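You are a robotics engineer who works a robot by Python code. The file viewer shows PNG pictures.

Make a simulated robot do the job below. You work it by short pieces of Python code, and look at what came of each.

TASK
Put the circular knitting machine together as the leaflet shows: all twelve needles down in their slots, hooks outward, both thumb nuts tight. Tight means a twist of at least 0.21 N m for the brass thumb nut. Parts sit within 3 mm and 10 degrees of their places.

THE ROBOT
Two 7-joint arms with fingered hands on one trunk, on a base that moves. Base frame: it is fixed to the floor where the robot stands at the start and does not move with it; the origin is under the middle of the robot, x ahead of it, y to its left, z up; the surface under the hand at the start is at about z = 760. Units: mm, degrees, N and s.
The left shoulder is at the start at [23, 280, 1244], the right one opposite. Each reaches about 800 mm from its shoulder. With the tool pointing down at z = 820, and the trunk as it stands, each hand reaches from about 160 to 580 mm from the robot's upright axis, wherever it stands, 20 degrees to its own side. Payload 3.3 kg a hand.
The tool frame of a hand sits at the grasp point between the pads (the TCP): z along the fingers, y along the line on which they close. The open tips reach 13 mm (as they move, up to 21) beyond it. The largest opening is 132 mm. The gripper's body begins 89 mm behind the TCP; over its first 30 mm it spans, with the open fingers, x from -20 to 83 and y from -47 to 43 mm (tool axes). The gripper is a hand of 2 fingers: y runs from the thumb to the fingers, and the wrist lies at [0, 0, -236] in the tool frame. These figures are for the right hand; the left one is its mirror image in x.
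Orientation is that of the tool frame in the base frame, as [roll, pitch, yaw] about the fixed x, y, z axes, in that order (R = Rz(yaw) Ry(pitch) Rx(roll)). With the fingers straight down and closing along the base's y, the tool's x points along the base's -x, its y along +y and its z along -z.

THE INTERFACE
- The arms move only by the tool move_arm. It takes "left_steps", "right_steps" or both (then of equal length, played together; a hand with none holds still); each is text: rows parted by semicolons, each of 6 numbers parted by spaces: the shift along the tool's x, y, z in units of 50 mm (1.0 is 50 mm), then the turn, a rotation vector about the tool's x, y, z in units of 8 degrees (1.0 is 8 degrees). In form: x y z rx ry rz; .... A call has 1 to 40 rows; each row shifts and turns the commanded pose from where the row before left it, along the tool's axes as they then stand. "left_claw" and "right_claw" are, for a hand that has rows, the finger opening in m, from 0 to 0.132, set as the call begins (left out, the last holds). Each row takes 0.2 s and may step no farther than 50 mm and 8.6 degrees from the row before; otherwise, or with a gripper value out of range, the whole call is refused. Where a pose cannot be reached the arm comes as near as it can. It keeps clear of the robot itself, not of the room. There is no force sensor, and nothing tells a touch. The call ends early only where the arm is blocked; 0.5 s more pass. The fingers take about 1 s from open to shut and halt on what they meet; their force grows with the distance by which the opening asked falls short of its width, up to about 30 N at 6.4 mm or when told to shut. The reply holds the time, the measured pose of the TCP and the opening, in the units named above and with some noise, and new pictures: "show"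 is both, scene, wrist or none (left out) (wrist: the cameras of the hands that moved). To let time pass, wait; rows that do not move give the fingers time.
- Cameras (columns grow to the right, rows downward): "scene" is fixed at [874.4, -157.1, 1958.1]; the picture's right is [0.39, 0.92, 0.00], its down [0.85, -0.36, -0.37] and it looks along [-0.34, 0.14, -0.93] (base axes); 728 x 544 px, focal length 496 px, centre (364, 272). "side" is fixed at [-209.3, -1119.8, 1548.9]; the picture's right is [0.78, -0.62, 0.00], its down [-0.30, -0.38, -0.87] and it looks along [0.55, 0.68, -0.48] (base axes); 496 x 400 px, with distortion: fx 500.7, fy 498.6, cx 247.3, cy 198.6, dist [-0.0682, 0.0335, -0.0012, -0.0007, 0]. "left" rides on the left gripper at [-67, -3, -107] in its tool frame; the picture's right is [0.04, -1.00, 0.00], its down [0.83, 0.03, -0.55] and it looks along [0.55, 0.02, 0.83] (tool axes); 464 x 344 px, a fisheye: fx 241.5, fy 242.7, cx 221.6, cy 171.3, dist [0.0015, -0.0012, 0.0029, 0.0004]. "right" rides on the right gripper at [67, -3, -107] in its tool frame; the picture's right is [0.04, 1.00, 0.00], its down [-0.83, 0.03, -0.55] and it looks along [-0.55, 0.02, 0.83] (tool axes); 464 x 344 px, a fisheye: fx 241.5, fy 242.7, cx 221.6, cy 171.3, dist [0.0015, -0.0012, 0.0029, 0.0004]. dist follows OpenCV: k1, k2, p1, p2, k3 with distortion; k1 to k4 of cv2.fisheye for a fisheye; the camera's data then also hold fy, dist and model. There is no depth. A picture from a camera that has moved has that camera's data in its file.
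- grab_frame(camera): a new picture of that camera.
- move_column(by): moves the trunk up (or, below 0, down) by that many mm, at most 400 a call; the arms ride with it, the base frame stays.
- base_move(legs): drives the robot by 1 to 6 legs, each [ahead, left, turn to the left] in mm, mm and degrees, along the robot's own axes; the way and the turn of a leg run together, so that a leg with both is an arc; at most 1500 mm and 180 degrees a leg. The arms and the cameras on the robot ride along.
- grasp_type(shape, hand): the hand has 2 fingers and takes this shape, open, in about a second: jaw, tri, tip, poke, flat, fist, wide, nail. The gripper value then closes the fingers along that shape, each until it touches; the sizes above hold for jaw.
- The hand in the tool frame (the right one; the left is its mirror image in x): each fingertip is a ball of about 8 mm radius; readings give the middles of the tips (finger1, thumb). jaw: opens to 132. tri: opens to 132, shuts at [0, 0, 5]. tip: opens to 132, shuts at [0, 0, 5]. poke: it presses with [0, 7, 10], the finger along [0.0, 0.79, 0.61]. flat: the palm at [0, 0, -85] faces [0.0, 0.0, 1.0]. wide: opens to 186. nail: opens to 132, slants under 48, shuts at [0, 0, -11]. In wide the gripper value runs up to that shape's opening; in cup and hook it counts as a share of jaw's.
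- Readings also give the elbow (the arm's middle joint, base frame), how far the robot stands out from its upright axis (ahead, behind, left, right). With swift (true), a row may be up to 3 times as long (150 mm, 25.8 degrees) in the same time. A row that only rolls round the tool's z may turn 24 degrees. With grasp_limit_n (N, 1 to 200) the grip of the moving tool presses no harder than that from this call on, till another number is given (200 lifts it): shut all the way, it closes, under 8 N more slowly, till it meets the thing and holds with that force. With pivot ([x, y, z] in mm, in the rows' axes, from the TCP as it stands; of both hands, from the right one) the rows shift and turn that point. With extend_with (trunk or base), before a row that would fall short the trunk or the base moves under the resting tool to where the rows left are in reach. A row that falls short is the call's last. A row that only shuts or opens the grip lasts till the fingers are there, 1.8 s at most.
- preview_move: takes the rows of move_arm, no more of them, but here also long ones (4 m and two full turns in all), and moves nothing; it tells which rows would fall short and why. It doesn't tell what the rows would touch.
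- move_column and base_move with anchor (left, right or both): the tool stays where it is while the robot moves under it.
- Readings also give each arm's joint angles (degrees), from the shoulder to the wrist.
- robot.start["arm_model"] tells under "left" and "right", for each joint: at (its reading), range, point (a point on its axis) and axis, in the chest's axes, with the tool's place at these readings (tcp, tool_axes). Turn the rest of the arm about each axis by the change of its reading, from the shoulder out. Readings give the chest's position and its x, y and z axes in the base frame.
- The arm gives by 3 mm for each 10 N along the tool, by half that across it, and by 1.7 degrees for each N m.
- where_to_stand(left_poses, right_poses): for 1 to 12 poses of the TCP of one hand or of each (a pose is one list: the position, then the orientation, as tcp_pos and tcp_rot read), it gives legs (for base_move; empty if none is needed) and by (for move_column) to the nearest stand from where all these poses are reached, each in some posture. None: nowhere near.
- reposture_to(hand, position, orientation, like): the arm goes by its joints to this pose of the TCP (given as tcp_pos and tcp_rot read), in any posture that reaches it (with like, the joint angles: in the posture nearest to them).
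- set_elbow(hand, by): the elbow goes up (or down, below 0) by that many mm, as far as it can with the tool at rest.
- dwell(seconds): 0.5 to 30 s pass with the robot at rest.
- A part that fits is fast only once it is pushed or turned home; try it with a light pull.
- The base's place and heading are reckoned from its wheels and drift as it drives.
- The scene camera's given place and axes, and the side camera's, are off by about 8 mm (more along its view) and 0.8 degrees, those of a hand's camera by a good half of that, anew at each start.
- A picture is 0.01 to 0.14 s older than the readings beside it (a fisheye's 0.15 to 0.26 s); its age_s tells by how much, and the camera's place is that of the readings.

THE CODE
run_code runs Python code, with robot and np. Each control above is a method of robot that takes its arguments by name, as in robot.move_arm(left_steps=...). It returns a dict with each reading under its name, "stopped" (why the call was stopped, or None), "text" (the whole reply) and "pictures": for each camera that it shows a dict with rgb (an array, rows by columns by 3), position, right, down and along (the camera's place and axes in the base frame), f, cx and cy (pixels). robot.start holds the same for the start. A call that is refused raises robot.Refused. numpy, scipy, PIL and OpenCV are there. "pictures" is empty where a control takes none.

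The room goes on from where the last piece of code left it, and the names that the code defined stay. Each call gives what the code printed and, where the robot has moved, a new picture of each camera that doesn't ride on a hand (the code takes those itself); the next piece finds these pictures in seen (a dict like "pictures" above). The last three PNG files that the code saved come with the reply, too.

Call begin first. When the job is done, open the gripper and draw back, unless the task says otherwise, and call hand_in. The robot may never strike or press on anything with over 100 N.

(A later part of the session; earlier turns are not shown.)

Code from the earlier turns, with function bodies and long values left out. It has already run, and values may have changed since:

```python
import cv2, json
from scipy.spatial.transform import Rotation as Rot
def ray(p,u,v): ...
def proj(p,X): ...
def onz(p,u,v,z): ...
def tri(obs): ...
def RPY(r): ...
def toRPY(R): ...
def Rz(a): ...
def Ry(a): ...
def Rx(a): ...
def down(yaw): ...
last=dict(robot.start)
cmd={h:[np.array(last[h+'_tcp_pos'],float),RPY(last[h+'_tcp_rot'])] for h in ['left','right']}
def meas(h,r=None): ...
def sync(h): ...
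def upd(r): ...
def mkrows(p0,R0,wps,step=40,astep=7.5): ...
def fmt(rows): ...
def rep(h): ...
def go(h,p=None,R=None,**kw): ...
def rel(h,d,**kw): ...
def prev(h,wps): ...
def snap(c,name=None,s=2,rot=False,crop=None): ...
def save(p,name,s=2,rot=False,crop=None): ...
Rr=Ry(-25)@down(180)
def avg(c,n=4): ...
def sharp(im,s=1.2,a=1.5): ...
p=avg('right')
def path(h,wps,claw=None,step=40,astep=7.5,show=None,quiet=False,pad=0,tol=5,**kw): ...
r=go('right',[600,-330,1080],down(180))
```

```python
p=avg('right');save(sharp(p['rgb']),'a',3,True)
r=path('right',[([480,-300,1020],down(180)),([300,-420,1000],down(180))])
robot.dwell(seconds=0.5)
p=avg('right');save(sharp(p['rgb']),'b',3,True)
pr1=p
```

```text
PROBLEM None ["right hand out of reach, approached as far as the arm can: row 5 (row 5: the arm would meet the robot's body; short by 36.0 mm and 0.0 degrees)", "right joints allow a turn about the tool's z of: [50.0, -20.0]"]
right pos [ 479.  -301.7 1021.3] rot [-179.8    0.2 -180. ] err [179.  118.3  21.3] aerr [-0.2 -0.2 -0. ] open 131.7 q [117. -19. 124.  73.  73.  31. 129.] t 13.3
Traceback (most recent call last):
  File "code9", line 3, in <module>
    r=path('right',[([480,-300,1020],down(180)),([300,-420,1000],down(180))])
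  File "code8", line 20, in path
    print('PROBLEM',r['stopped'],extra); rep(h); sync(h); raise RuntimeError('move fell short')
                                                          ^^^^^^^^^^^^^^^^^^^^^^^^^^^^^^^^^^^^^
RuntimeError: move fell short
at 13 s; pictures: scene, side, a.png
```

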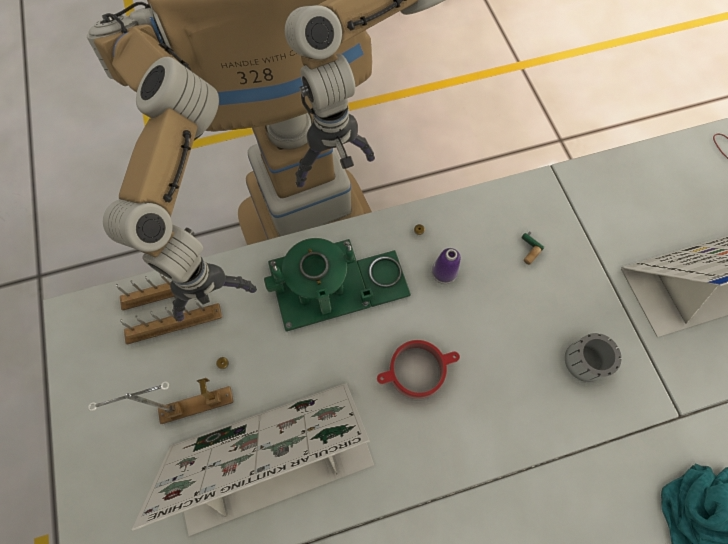

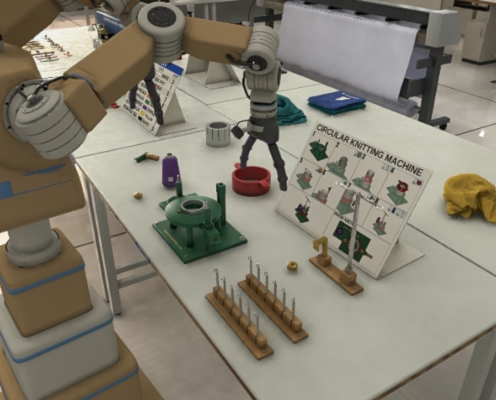

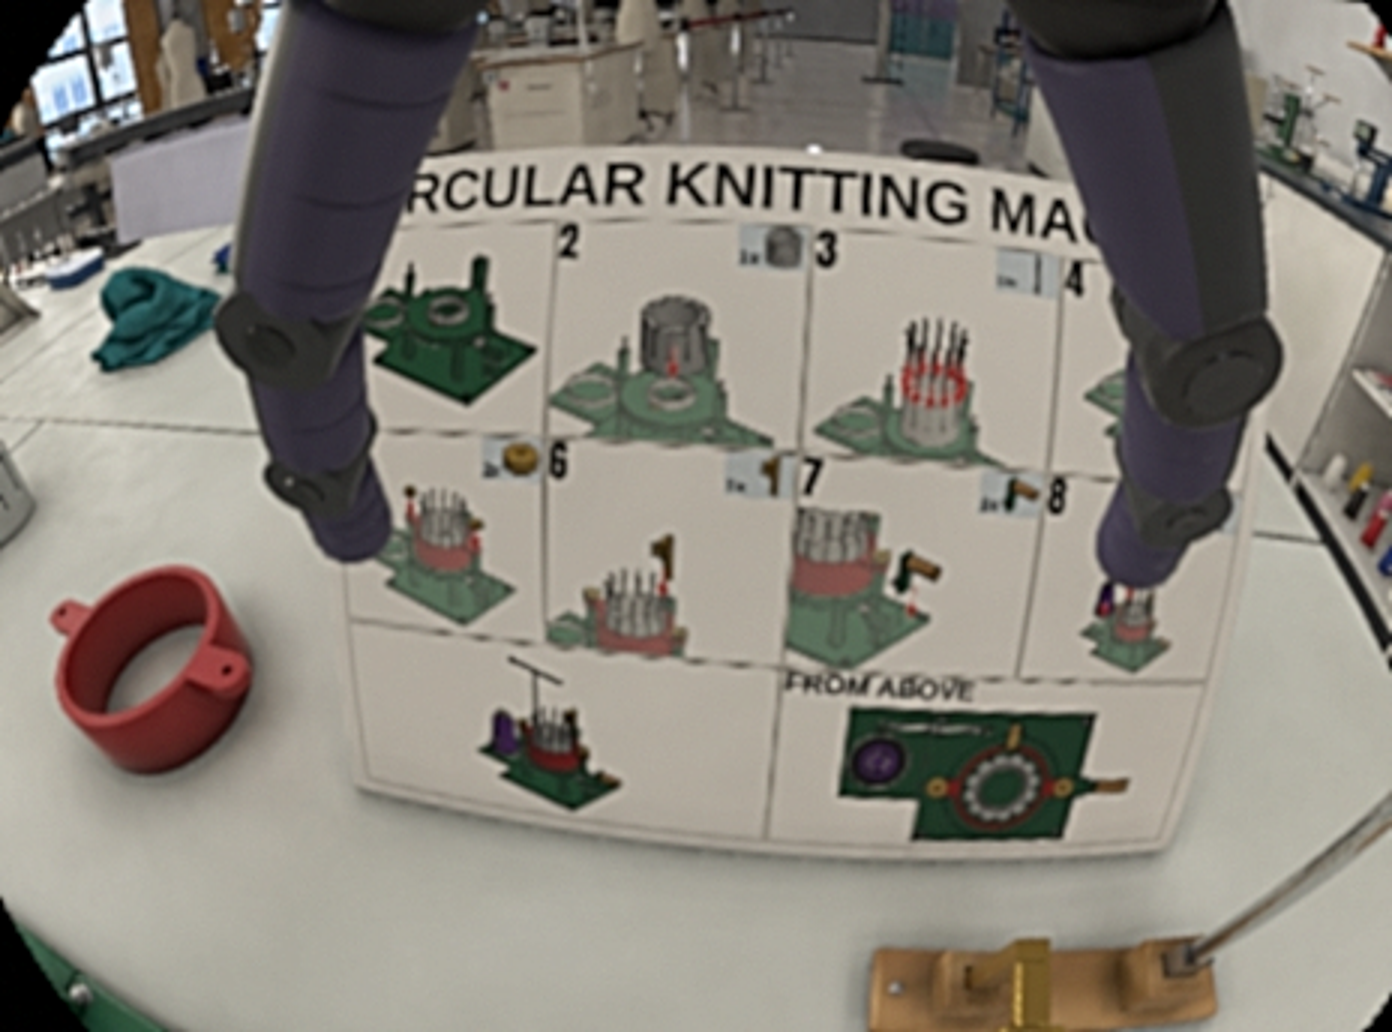

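```python
from scipy.optimize import least_squares
AM=robot.start['arm_model']
def chest():
    return np.array(last['chest position'],float),np.array(last['chest axes'],float).T
def fk(h,q,ch=None,full=False):
    m=AM[h]; T=np.eye(4); pts=[]
    for i in range(7):
        a=np.array(m['axis'][i]);a=a/np.linalg.norm(a);pt=np.array(m['point'][i])
        pts.append(T[:3,:3]@pt+T[:3,3])
        Ri=Rot.from_rotvec(a*np.radians(q[i]-m['at'][i])).as_matrix()
        Ti=np.eye(4);Ti[:3,:3]=Ri;Ti[:3,3]=pt-Ri@pt
        T=T@Ti
    c,C=ch or chest()
    p=c+C@(T[:3,:3]@np.array(m['tcp'])+T[:3,3]); R=C@T[:3,:3]@np.array(m['tool_axes']).T
    if full: return p,R,np.array([c+C@x for x in pts])
    return p,R
print(fk('right',last['right_joint angles'],full=True),meas('right'))
def ik(h,p,R,q0=None,ch=None,w=0.02,qref=None):
    rg=np.array(AM[h]['range']);mid=rg.mean(1);half=(rg[:,1]-rg[:,0])/2
    q0=np.array(q0 if q0 is not None else last[h+'_joint angles'],float)
    q0=np.clip(q0,rg[:,0]+.5,rg[:,1]-.5)
    def f(q):
        pp,RR=fk(h,q,ch)
        reg=((q-mid)/half)**3*w*30 if qref is None else (q-qref)*w
        return np.r_[pp-p,np.degrees(Rot.from_matrix(RR@R.T).as_rotvec())*3,reg]
    s=least_squares(f,q0,bounds=(rg[:,0],rg[:,1]))
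    return s.x,np.linalg.norm(s.fun[:6])
rng=np.random.default_rng(0)
def iks(h,p,R,ch=None,n=8):
    rg=np.array(AM[h]['range']);out=[]
    for i in range(n):
        q,e=ik(h,np.array(p,float),R,rng.uniform(rg[:,0],rg[:,1]),ch)
        if e<1 and not any(np.abs(q-o).max()<5 for o in out): out.append(q)
    return out
c,C=chest()
for dz in (0,-100,100,200):
  for P in ([410,-90,900],[330,-450,840]):
    for q in iks('right',P,down(180),(c+[0,0,dz],C)):
        print(dz,P,q.round(0),fk('right',q,(c+[0,0,dz],C),True)[2][3].round(0))
```

```text
(array([ 474.49, -300.25, 1024.82]), array([[-1.  ,  0.  ,  0.01],
       [ 0.  ,  1.  , -0.  ],
       [-0.01, -0.  , -1.  ]]), array([[  22.92, -213.9 , 1244.73],
       [  22.91, -280.  , 1244.67],
       [  96.99, -251.47, 1281.22],
       [ 283.73, -207.32, 1355.61],
       [ 444.37, -321.67, 1321.99],
       [ 472.9 , -299.3 , 1261.16],
       [ 473.21, -299.49, 1206.16]])) (array([ 479. , -301.7, 1021.3]), array([[-1.,  0.,  0.],
       [-0.,  1., -0.],
       [-0., -0., -1.]]))
0 [410, -90, 900] [ 101.   -0. -119.   79.  -64.   15.   80.] [ 312. -253. 1282.]
0 [330, -450, 840] [  87.   66. -110.   98.  -67.   -5.   32.] [ 167. -534. 1226.]
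0 [330, -450, 840] [-64. 131.  17. 103. -35.   6.  46.] [ 212. -495. 1305.]
0 [330, -450, 840] [ 97.  -4. 125. 100.  55.   0.  85.] [ 315. -285. 1260.]
-100 [410, -90, 900] [ 118.   -0. -120.   84.  -63.   29.   84.] [ 289. -255. 1263.]
-100 [330, -450, 840] [ 117.   66. -126.  107.  -76.    6.   39.] [ 154. -538. 1191.]
-100 [330, -450, 840] [116.  -5. 123. 110.  54.  13.  78.] [ 295. -279. 1253.]
-100 [330, -450, 840] [-43. 127.  17. 110. -51.  14.  45.] [ 168. -507. 1259.]
100 [410, -90, 900] [  82.   -2. -114.   62.  -65.    3.   67.] [ 308. -242. 1289.]
100 [330, -450, 840] [ 76.  -3. 121.  82.  57. -10. 101.] [ 302. -287. 1258.]
100 [330, -450, 840] [ 61.  58. -94.  81. -58. -11.  20.] [ 174. -513. 1254.]
200 [410, -90, 900] [  65.  -14. -119.   27.  -57.    7.   49.] [ 264. -185. 1310.]
200 [410, -90, 900] [ 40.  -7. -33.  38. -46. -69. -15.] [ 223. -228. 1238.]
200 [330, -450, 840] [ 56.   1. 112.  51.  52. -15. 127.] [ 255. -311. 1269.]
200 [330, -450, 840] [ 41.  44. -77.  52. -50. -12.  -1.] [ 177. -462. 1275.]
at 13 s; pictures: none, as the robot has not moved
```

```python
def repost(h,p,R,like=None):
    a=dict(hand=h,position=[float(x) for x in p],orientation=[float(x) for x in toRPY(R)])
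    if like is not None: a['like']=[float(x) for x in like]
    r=upd(robot.reposture_to(**a)); cmd[h]=[np.array(p,float),R.copy()]; rep(h)
    if r['stopped']: print(r['text'])
    return r
r=go('right',[470,-310,1100],down(180))
q,e=ik('right',np.array([350,-380,1100.]),down(180),[130,40,-120,100,-70,20,50]);print(q,e)
```

```text
["right joints allow a turn about the tool's z of: [50.0, -300.0]"]
right pos [ 469.3 -308.7 1099.4] rot [ 180.    -0.4 -179.9] err [-0.7  1.3 -0.6] aerr [-0.   0.4  0.1] open 131.7 q [130. -14. 132.  72.  73.  45. 130.] t 14.7
[ 148.03   45.34 -137.74  108.3   -77.09   34.14   50.48] 0.0020338505268860554
at 15 s; pictures: scene, side
```

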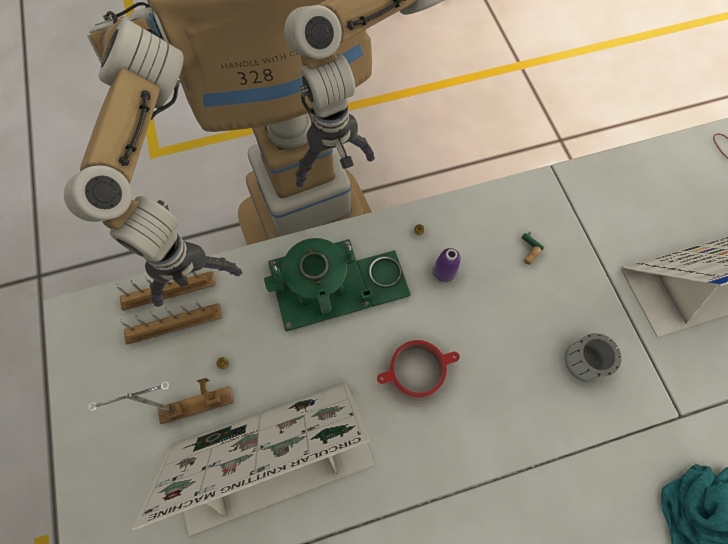

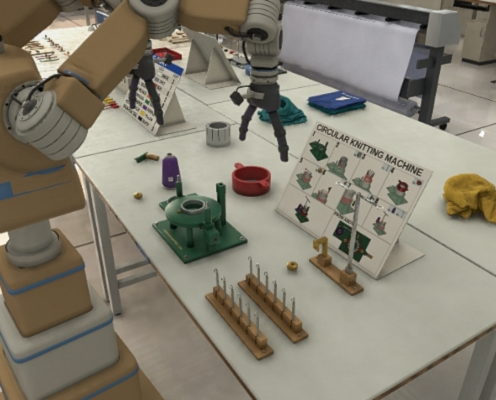

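```python
def column(by,**kw):
    r=upd(robot.move_column(by=by,**kw)); sync('left');sync('right'); print(r['stopped'],last['chest position'],last['chest axes'],last['trunk travel left (down, up)']); rep('left');rep('right'); return r
column(100)
q,e=ik('right',np.array([340,-380,1170.]),down(180),[130,40,-120,100,-70,20,50]);print(q,e)
try:
    r=repost('right',[340,-380,1170],down(180),q)
except robot.Refused as ex: print(ex)
```

```text
None [6.3, -1.7, 1343.9] [[1.0, 0.0, -0.0074], [0.0, 1.0, 0.001], [0.0074, -0.001, 1.0]] [-625.0, 136.0]
left pos [ 347.4    9.9 1218. ] rot [179.9  -0.1 180. ] err [0. 0. 0.] aerr [0. 0. 0.] open 131.8 q [127. -10. -99.  77. -83.  39. -94.] t 16.5
right pos [ 470.2 -309.9 1197.6] rot [ 180.    -0.4 -179.9] err [0. 0. 0.] aerr [0. 0. 0.] open 131.7 q [130. -12. 137.  72.  68.  48. 127.] t 16.5
[ 142.91   49.37 -134.98  113.11  -76.55   28.44   53.99] 0.0018392876798867849
it found no way there; nothing moved
at 16 s; pictures: scene, side
```

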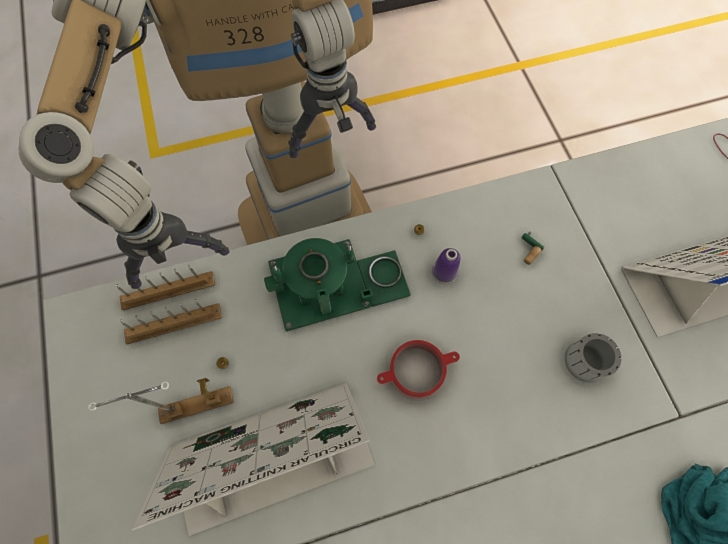

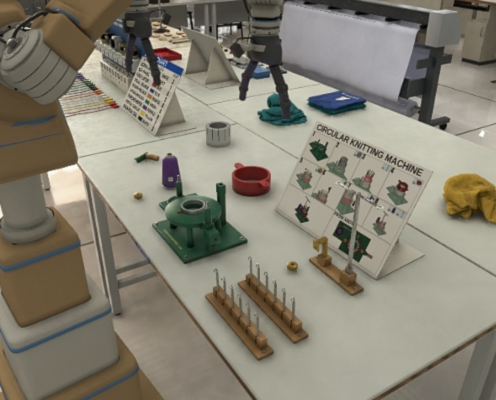

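```python
q0=np.array(last['right_joint angles'])
W=[q0,np.array([105,5,95,70,50,20,110.]),np.array([75,15,45,65,25,0,100.]),np.array([60,20,0,65,0,0,90.]),np.array([75,25,-50,70,-30,0,75.]),np.array([110,35,-100,85,-55,15,60.]),q]
for a,b in zip(W[:-1],W[1:]):
    for t in (0.5,1):
        p,R,pts=fk('right',a+(b-a)*t,full=True);print(p.round(0),R[:,2],pts[3].round(0),pts[5].round(0))
```

```text
[ 473. -502. 1161.] [ 0.08 -0.24 -0.97] [ 286. -288. 1469.] [ 454. -446. 1389.]
[ 415. -700. 1181.] [ 0.04 -0.61 -0.79] [ 300. -334. 1416.] [ 407. -556. 1368.]
[ 379. -826. 1320.] [-0.03 -0.96 -0.29] [ 304. -357. 1353.] [ 386. -601. 1389.]
[ 461. -809. 1459.] [ 0.21 -0.95  0.24] [ 293. -375. 1292.] [ 411. -585. 1403.]
[ 576. -668. 1554.] [ 0.5  -0.64  0.59] [ 285. -378. 1263.] [ 458. -518. 1415.]
[ 691. -462. 1504.] [ 0.8  -0.14  0.58] [ 272. -380. 1232.] [ 502. -428. 1366.]
[ 703. -222. 1490.] [0.8  0.42 0.42] [ 284. -381. 1263.] [ 513. -323. 1390.]
[ 666.  -77. 1350.] [ 0.68  0.73 -0.04] [ 290. -384. 1291.] [ 505. -249. 1360.]
[ 594.  -55. 1283.] [ 0.49  0.76 -0.44] [ 287. -402. 1363.] [ 478. -233. 1386.]
[ 540. -160. 1201.] [ 0.37  0.47 -0.8 ] [ 263. -425. 1426.] [ 453. -271. 1391.]
[ 454. -275. 1180.] [ 0.22  0.2  -0.95] [ 217. -457. 1472.] [ 402. -324. 1406.]
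[ 340. -380. 1170.] [ 0. -0. -1.] [ 162. -488. 1496.] [ 340. -380. 1406.]
at 16 s; pictures: none, as the robot has not moved
```

```python
W=[np.array([105,5,95,70,50,20,110.]),np.array([75,15,45,65,25,0,100.]),np.array([60,30,0,65,0,0,90.]),np.array([75,40,-50,70,-30,0,75.]),np.array([110,45,-100,85,-55,15,60.]),q]
for w in W:
    p,R=fk('right',w)
    try: r=repost('right',p,R,w)
    except robot.Refused as ex: print(w,ex); break
```

```text
right pos [ 414.7 -699.9 1180.5] rot [-144.5   12.2  166.7] err [-0.37 -0.05 -0.27] aerr [ 0.18 -0.   -0.18] open 131.8 q [106.   4.  96.  72.  49.  20. 108.] t 18.5
right pos [ 462.3 -810.9 1457.2] rot [ -75.6  -23.  -173. ] err [ 0.96 -0.59 -0.19] aerr [0.28 0.14 0.18] open 131.8 q [100.   5.  95.  68. -16.   2.  54.] t 20.3
right pos [ 656.5 -546.5 1521. ] rot [ 22.5 -49.4 136.2] err [ 0.48  0.83 -0.35] aerr [ 0.03 -0.17  0.21] open 131.8 q [ 85.  54. -81.  62.  38. -16. 143.] t 24.6
right pos [ 698.4 -246.3 1340.7] rot [ 94.7  -5.7 121.6] err [ 0.76  0.36 -0.35] aerr [-0.22 -0.22 -0.27] open 131.8 q [ 75.  41. -51.  72. -29.  -1.  76.] t 26.5
right pos [ 552.1 -238.1 1208.7] rot [145.2  20.1 162.3] err [-0.98  0.24  0.03] aerr [ 0.34 -0.05  0.25] open 131.8 q [108.  46. -94.  86. -59.  13.  59.] t 28.2
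right pos [ 339.3 -380.2 1168.5] rot [ 179.4    0.3 -180. ] err [-0.54  0.36  0.14] aerr [ 0.55 -0.29  0.  ] open 131.8 q [ 146.   49. -138.  115.  -74.   29.   55.] t 29.8
at 30 s; pictures: scene, side
```

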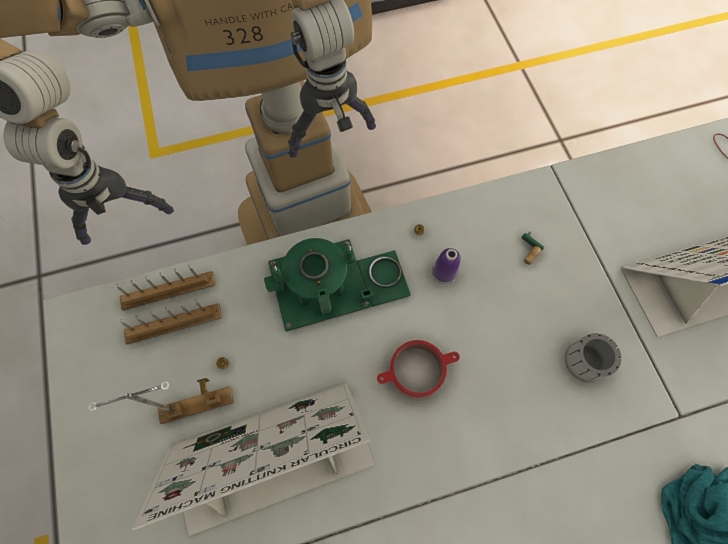

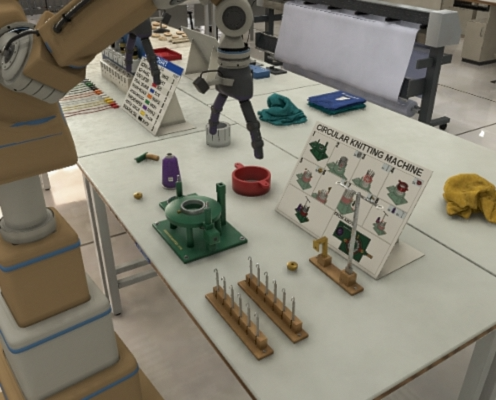

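```python
V={}
def look(h,name,n=3,s=2.5,sv=True,wait=0.5):
    if wait: upd(robot.dwell(seconds=wait))
    p=avg(h,n); p['hand']=h; p['tcp']=meas(h); p['base']=list(last['robot x, y, heading']); V[name]=p
    if sv: save(p,name,s)
    return p
_old=path
def extra_filter(r): return [l for l in r['text'].split('\n') if l.split(':')[0] not in robot.start and 'joints allow' not in l]
def path(h,wps,claw=None,step=40,astep=7.5,show=None,quiet=False,pad=0,tol=5,**kw):
    rows,p,R=mkrows(cmd[h][0],cmd[h][1],wps,step,astep)
    rows+= [np.zeros(6)]*pad
    pc,Rc=cmd[h][0].copy(),cmd[h][1].copy()
    while rows:
        ch,rows=rows[:40],rows[40:]
        a={h+'_steps':fmt(ch)}
        if claw is not None: a[h+'_claw']=claw/1000
        if show and not rows: a['show']=show
        r=upd(robot.move_arm(**a,**kw))
        for row in ch:
            pc=pc+Rc@row[:3]*50; Rc=Rc@Rot.from_rotvec(np.radians(row[3:]*8)).as_matrix()
        cmd[h]=[pc,Rc]
        pm,Rm=meas(h)
        bad=np.linalg.norm(pm-pc)>tol or np.degrees(Rot.from_matrix(Rm@Rc.T).magnitude())>max(4,tol*0.8)
        extra=extra_filter(r)
        if r['stopped'] or bad:
            print('PROBLEM',r['stopped'],extra); rep(h); sync(h); raise RuntimeError('move fell short')
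        if extra: print(extra)
    if not quiet: rep(h)
    return r
go('left',[400,0,1050],down(180))
go('left',[440,-60,1000],down(180))
look('left','m1',s=3)
```

```text
left pos [ 398.2    2.  1050.7] rot [179.9   0.  180. ] err [-1.8  2.   0.7] aerr [ 0.1 -0.   0. ] open 131.8 q [ 108.  -16. -119.   69.  -63.   28.  -93.] t 32.0
PROBLEM None ["left hand out of reach, approached as far as the arm can: row 1 (row 1: the arm would meet the robot's body; short by 25.0 mm and 0.0 degrees)"]
left pos [ 399.    -1.6 1048.5] rot [179.8  -0.2 180. ] err [-41.   58.4  48.5] aerr [ 0.2  0.2 -0. ] open 131.8 q [ 108.  -17. -120.   67.  -63.   29.  -93.] t 32.5
Traceback (most recent call last):
  File "code15", line 32, in <module>
    go('left',[440,-60,1000],down(180))
    ~~^^^^^^^^^^^^^^^^^^^^^^^^^^^^^^^^^
  File "code3", line 62, in go
    def go(h,p=None,R=None,**kw): return path(h,[(p,R)],**kw)
                                         ~~~~^^^^^^^^^^^^^^^^
  File "code15", line 27, in path
    print('PROBLEM',r['stopped'],extra); rep(h); sync(h); raise RuntimeError('move fell short')
                                                          ^^^^^^^^^^^^^^^^^^^^^^^^^^^^^^^^^^^^^
RuntimeError: move fell short
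at 33 s; pictures: scene, side
```

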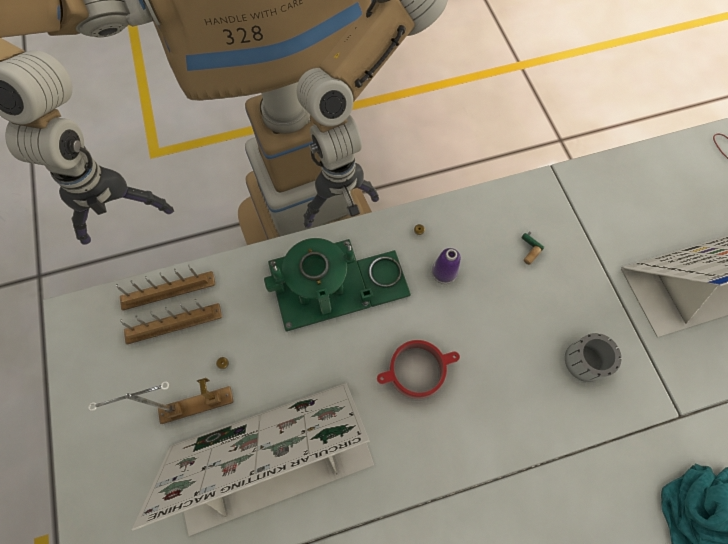

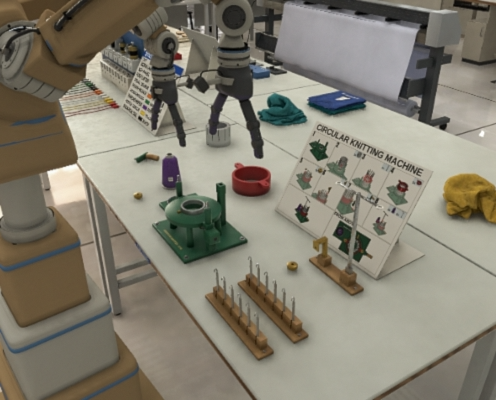

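```python
go('left',[360,150,1150],down(180))
def base(legs,**kw):
    r=upd(robot.base_move(legs=legs,**kw)); sync('left');sync('right'); print(r['stopped'],extra_filter(r),last['robot x, y, heading'],last['stands out']); rep('left');rep('right'); return r
r=base([[0,0,-6],[0,-400,0]])
```

```text
left pos [ 359.4  150.9 1149.7] rot [-179.8    0.5  179.9] err [-0.6  0.9 -0.3] aerr [-0.2 -0.5 -0.1] open 131.8 q [ 124.   17. -110.  108.  -70.   27.  -90.] t 34.0
None [] [-37.7, -400.7, -5.7] [450.0, 281.0, 402.0, 562.0]
left pos [ 332.6 -280.9 1148.2] rot [180.    0.2 174.1] err [0. 0. 0.] aerr [0. 0. 0.] open 131.8 q [ 124.   17. -110.  108.  -71.   27.  -90.] t 37.2
right pos [ 259.3 -808.5 1169. ] rot [179.9   0.  174.3] err [0. 0. 0.] aerr [0. 0. 0.] open 131.8 q [ 145.   49. -138.  115.  -74.   29.   55.] t 37.2
at 37 s; pictures: scene, side
```

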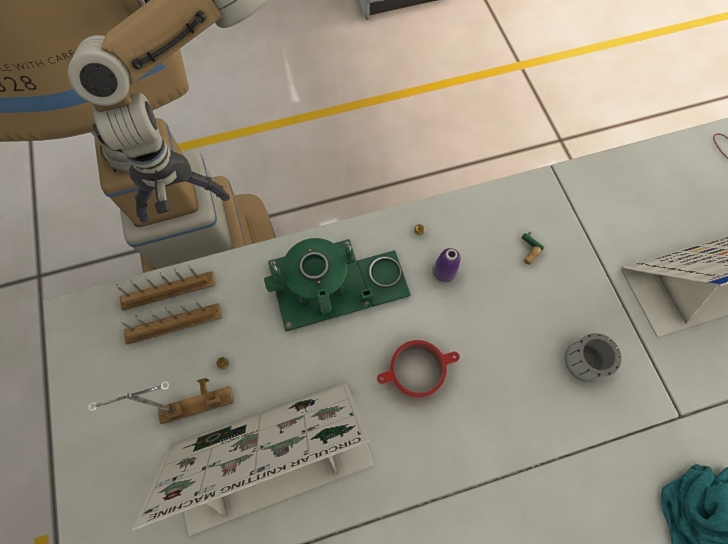

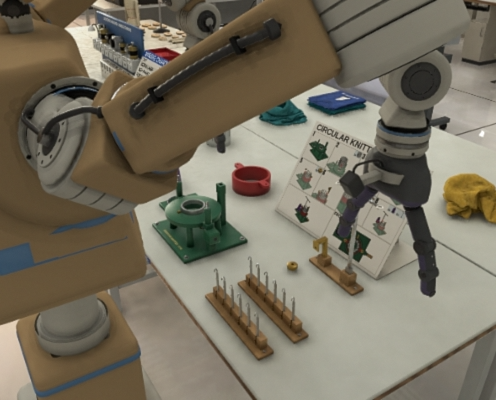

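```python
column(-80)
go('left',[420,-90,1010],down(174))
look('left','m1',s=3)
```

```text
None [-33.1, -400.1, 1264.3] [[0.9947, -0.1017, -0.0143], [0.1017, 0.9948, 0.0011], [0.0141, -0.0026, 0.9999]] [-547.0, 214.0]
left pos [ 331.9 -282.4 1070.3] rot [179.9   0.3 174.1] err [0. 0. 0.] aerr [0. 0. 0.] open 131.8 q [116.  19. -98. 106. -84.  22. -93.] t 38.8
right pos [ 259.9 -808.8 1088.9] rot [179.8   0.1 174.3] err [0. 0. 0.] aerr [0. 0. 0.] open 131.8 q [ 138.   53. -125.  114.  -84.   26.   54.] t 38.8
left pos [ 419.4  -90.6 1008.1] rot [-179.8   -0.2  173.9] err [-0.6 -0.6 -1.9] aerr [-0.18  0.22 -0.1 ] open 131.8 q [ 119.   39. -128.   92.  -70.   21. -131.] t 41.1
at 42 s; pictures: scene, side, m1.png
```

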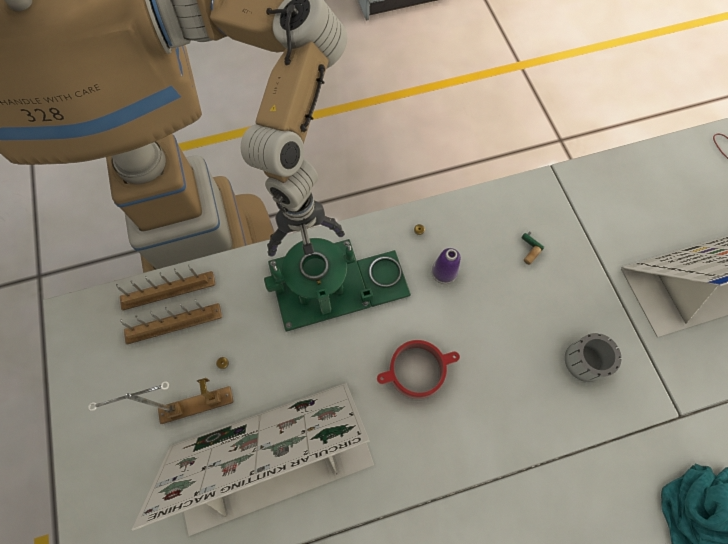

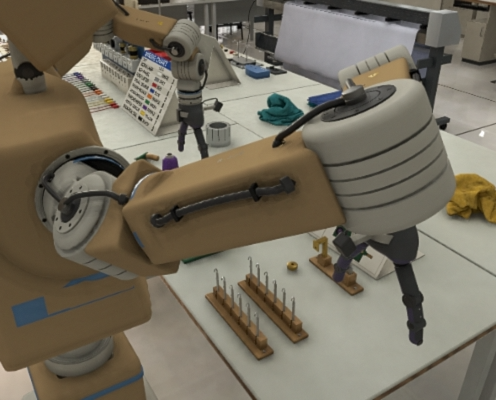

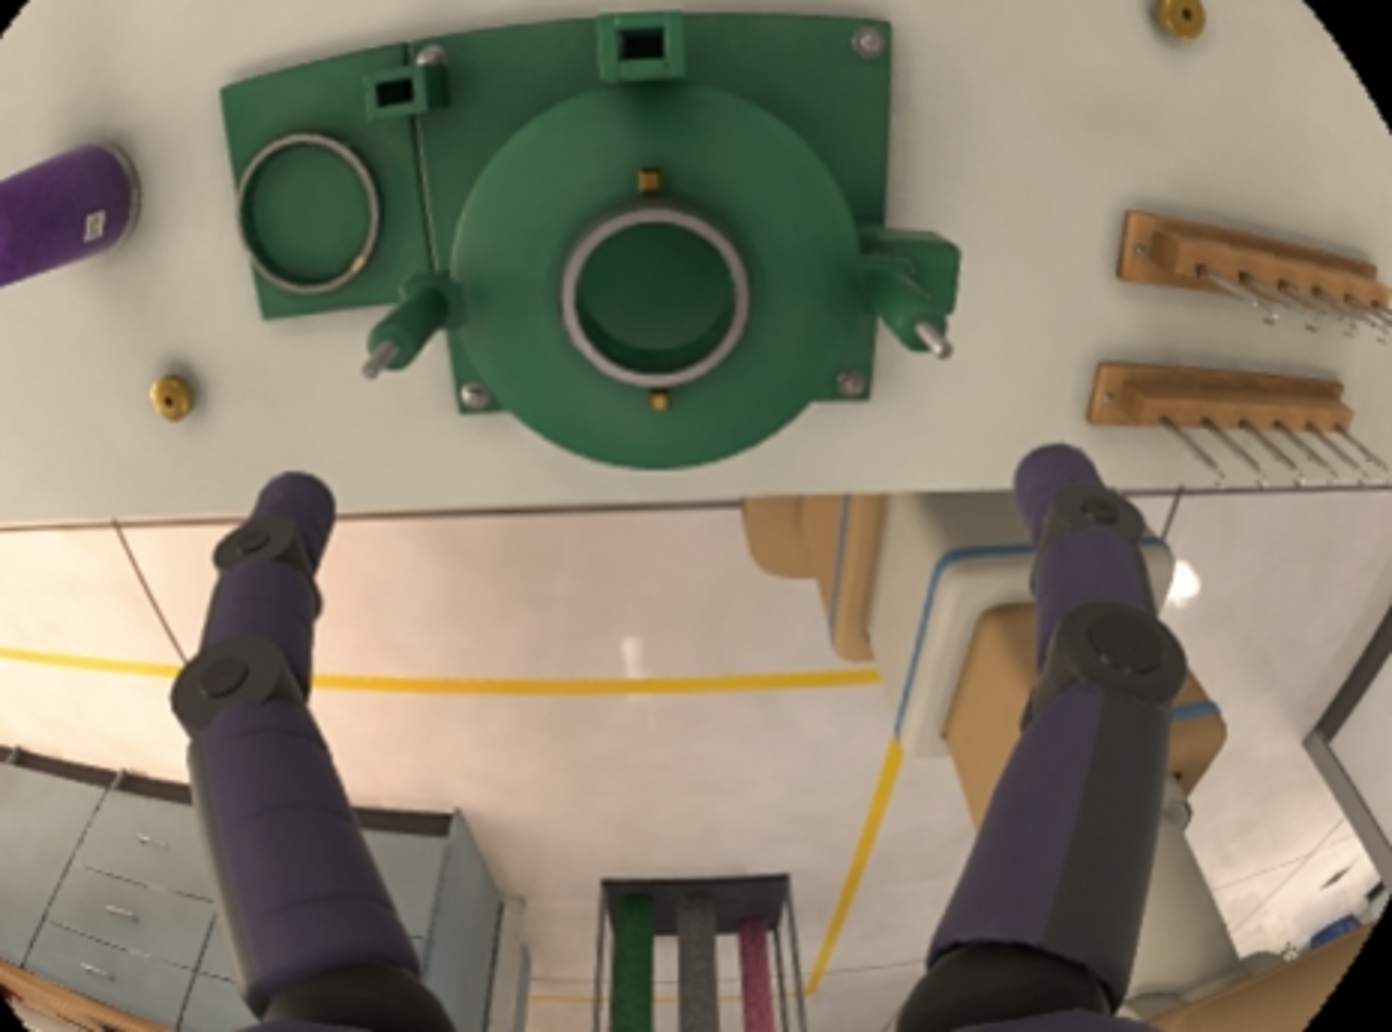

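```python
go('left',[415,-90,990],down(264)); look('left','m2',s=3)
go('left',[410,-90,990],down(354)); look('left','m3',s=3)
go('left',[410,-95,990],down(84)); look('left','m4',s=3)
```

```text
left pos [415.7 -90.9 986.3] rot [179.8  -0.3 -95.9] err [ 0.7 -0.9 -3.7] aerr [-0.28  0.23  0.1 ] open 131.8 q [ 112.   41. -121.   91.  -73.   16.  -42.] t 44.4
left pos [410.6 -90.6 986.9] rot [179.9   0.   -5.6] err [ 0.6 -0.6 -3.1] aerr [-0.1   0.01  0.4 ] open 131.8 q [ 113.   42. -121.   94.  -74.   15.   50.] t 47.7
left pos [411.2 -95.5 986.7] rot [-180.     0.2   83.8] err [ 1.2 -0.5 -3.3] aerr [-0.2   0.02 -0.2 ] open 131.8 q [ 113.   41. -121.   94.  -73.   15.  140.] t 51.2
at 52 s; pictures: scene, side, m2.png, m3.png, m4.png
```

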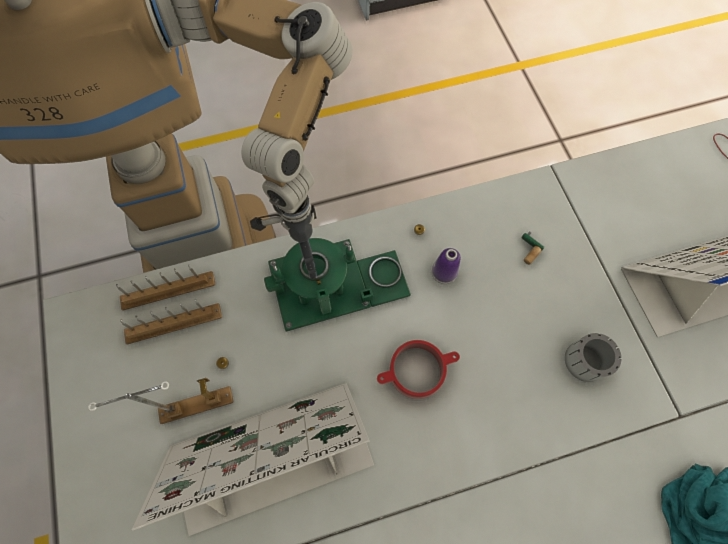

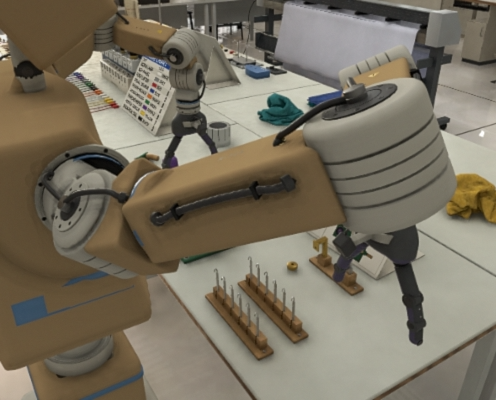

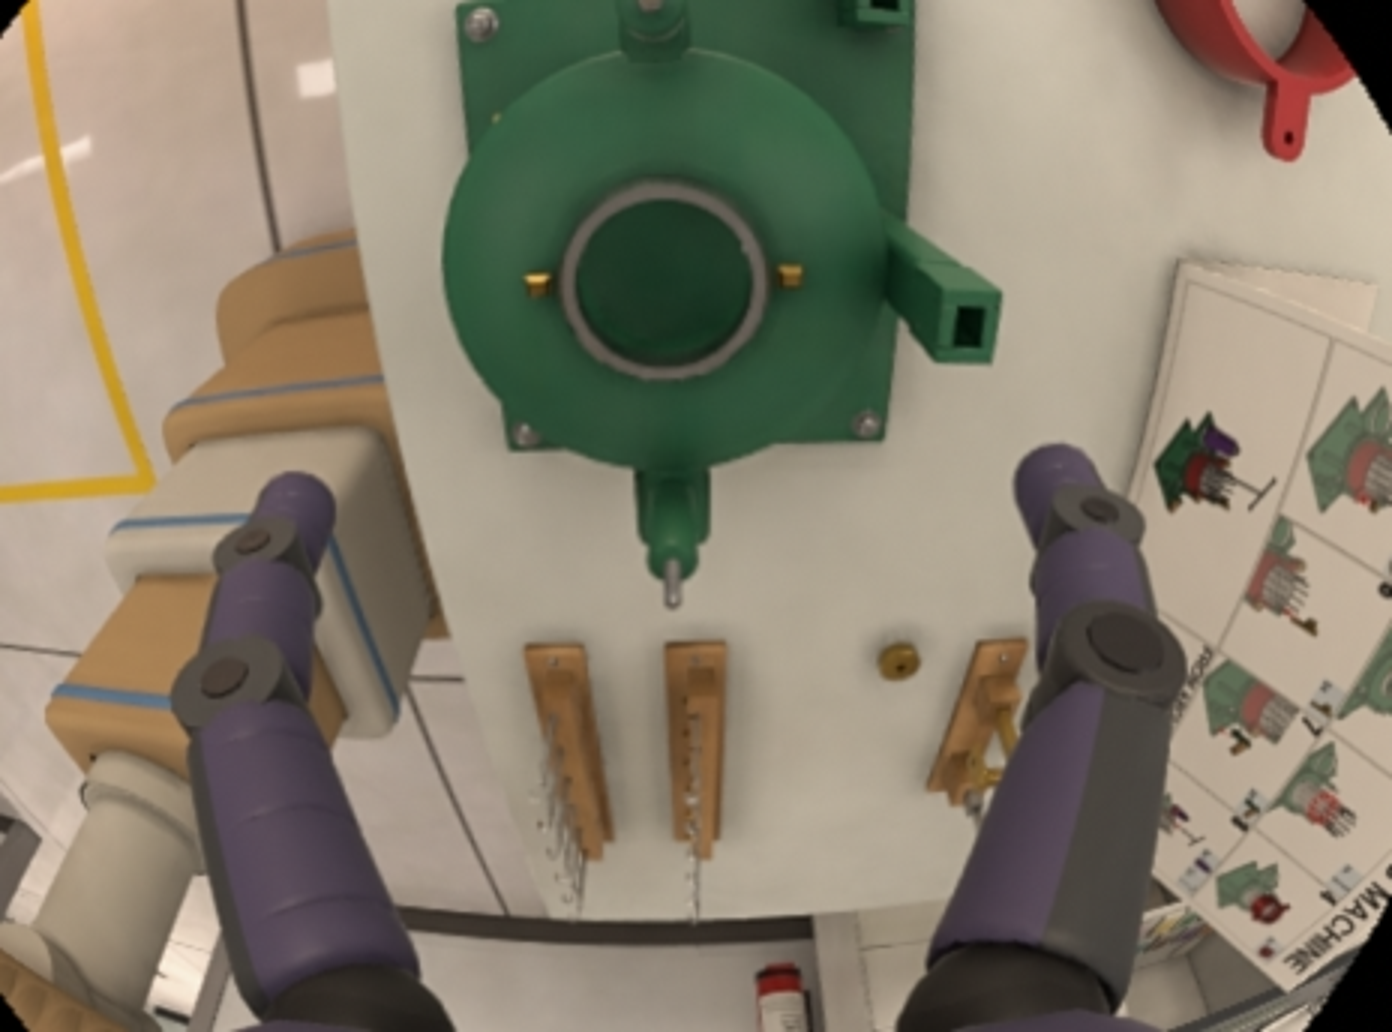

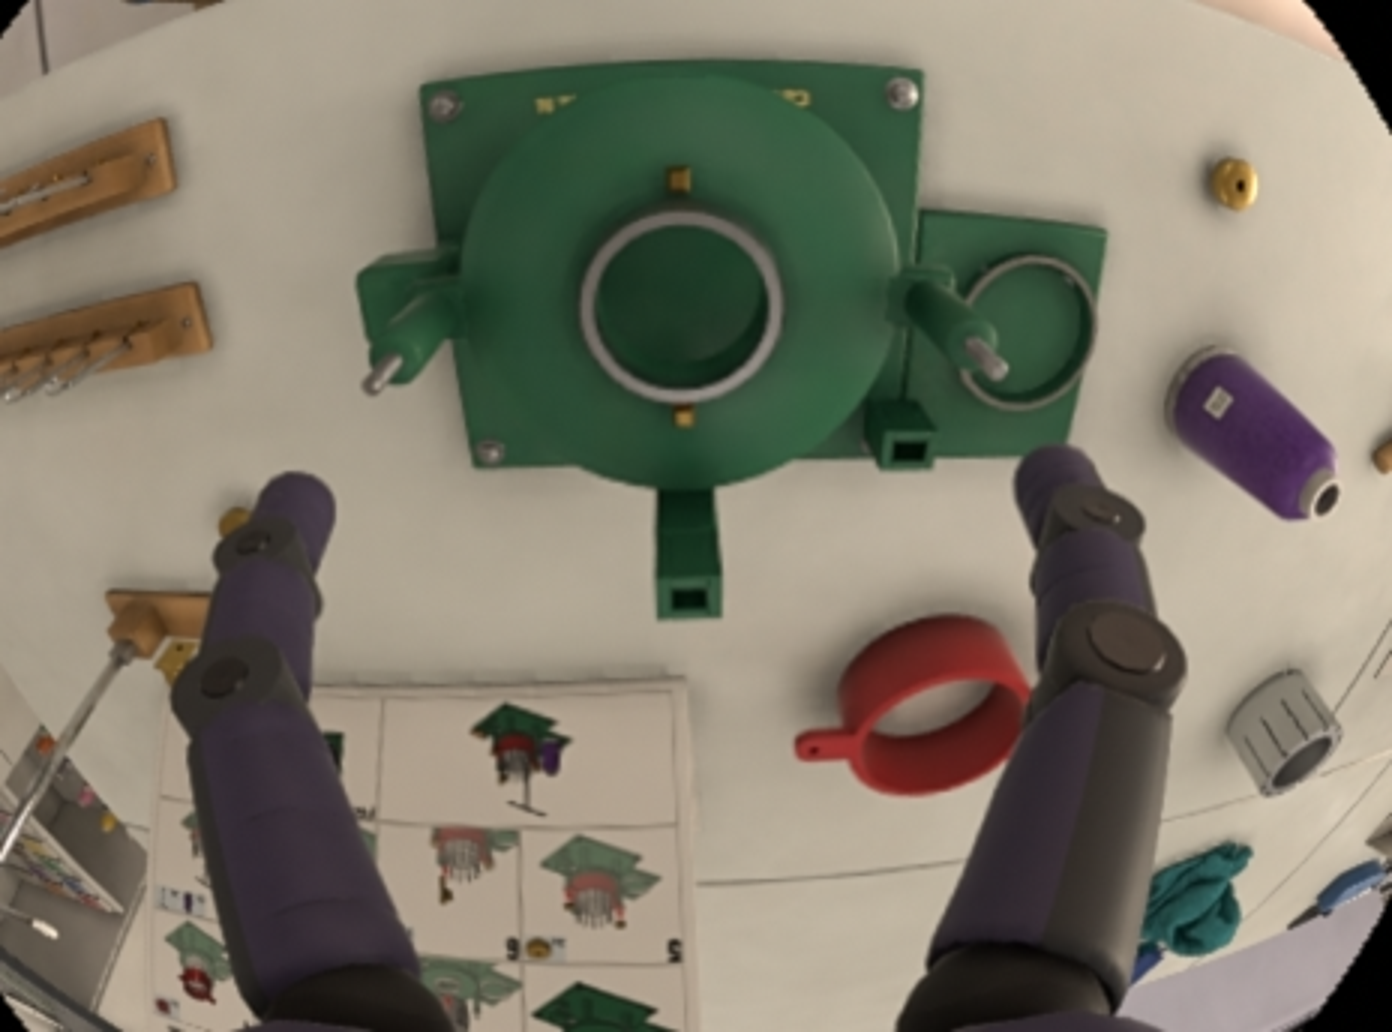

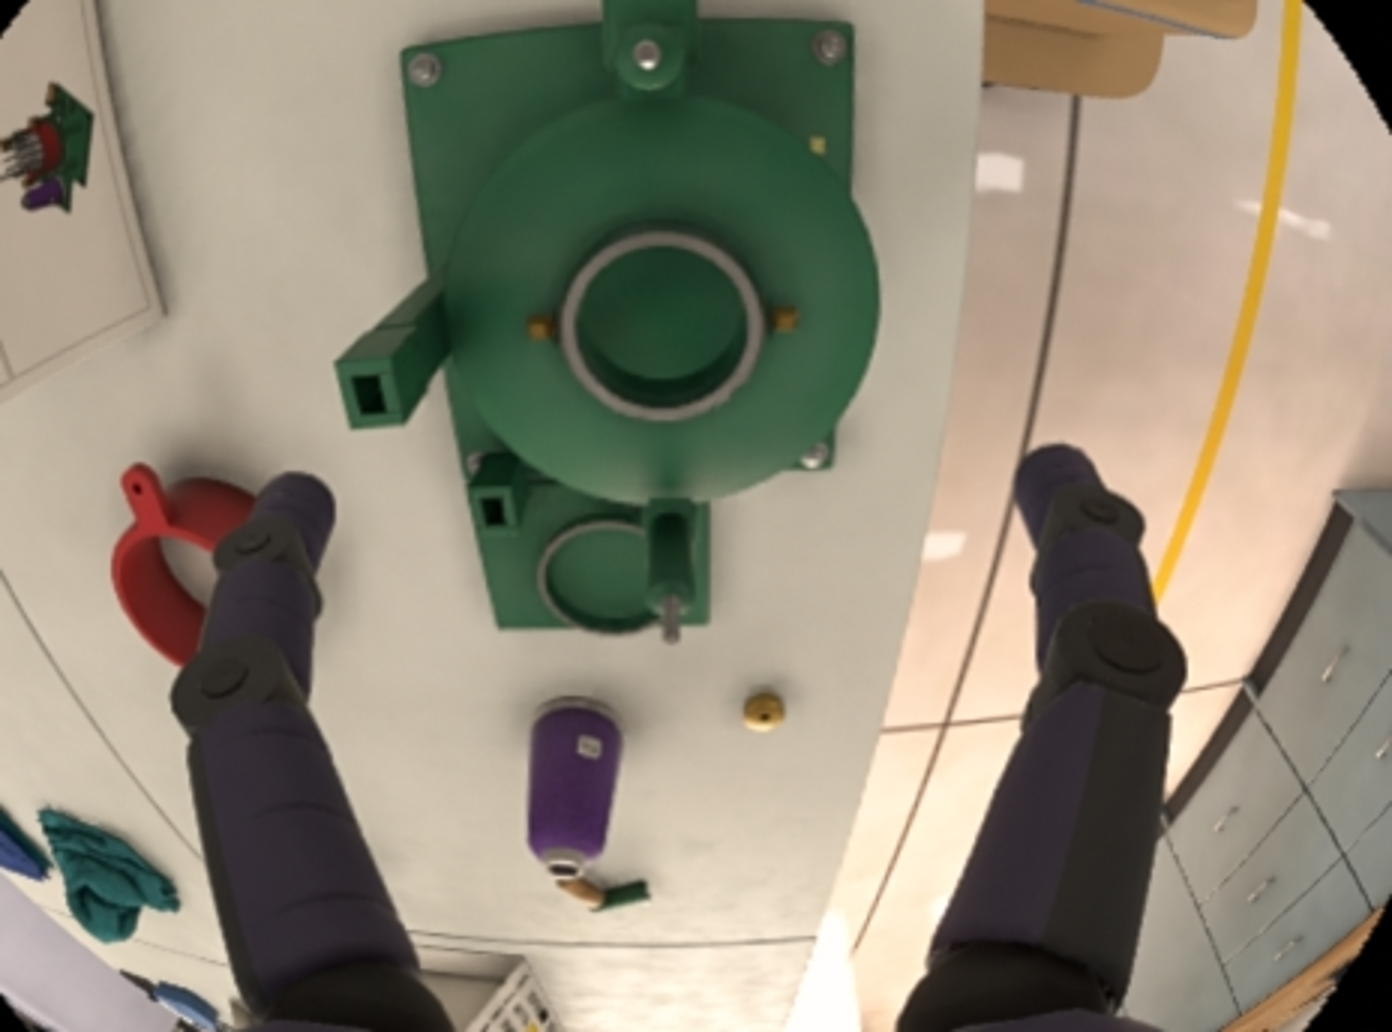

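```python
def tilt(yaw,t):
    # tilt tool about its own y so the camera looks more level (t>0, left hand)
    return down(yaw)@Ry(t)
R=tilt(84,30);print(R)
prev('left',[([400,-230,960],tilt(84,15)),([400,-240,880],R)])
R=tilt(84,-25);print(R)
prev('left',[([410,-50,1000],R)])
```

```text
[[ 0.09  0.99  0.05]
 [ 0.86 -0.1   0.5 ]
 [ 0.5   0.   -0.87]]
every row is in reach
left fingertips at the last pose, as now bent (base frame): [[474.0, -246.0, 874.0], [326.0, -231.0, 874.0]]
[[ 0.09  0.99 -0.04]
 [ 0.9  -0.1  -0.42]
 [-0.42  0.   -0.91]]
every row is in reach
left fingertips at the last pose, as now bent (base frame): [[484.0, -60.0, 993.0], [336.0, -45.0, 993.0]]
at 52 s; pictures: scene, side
```

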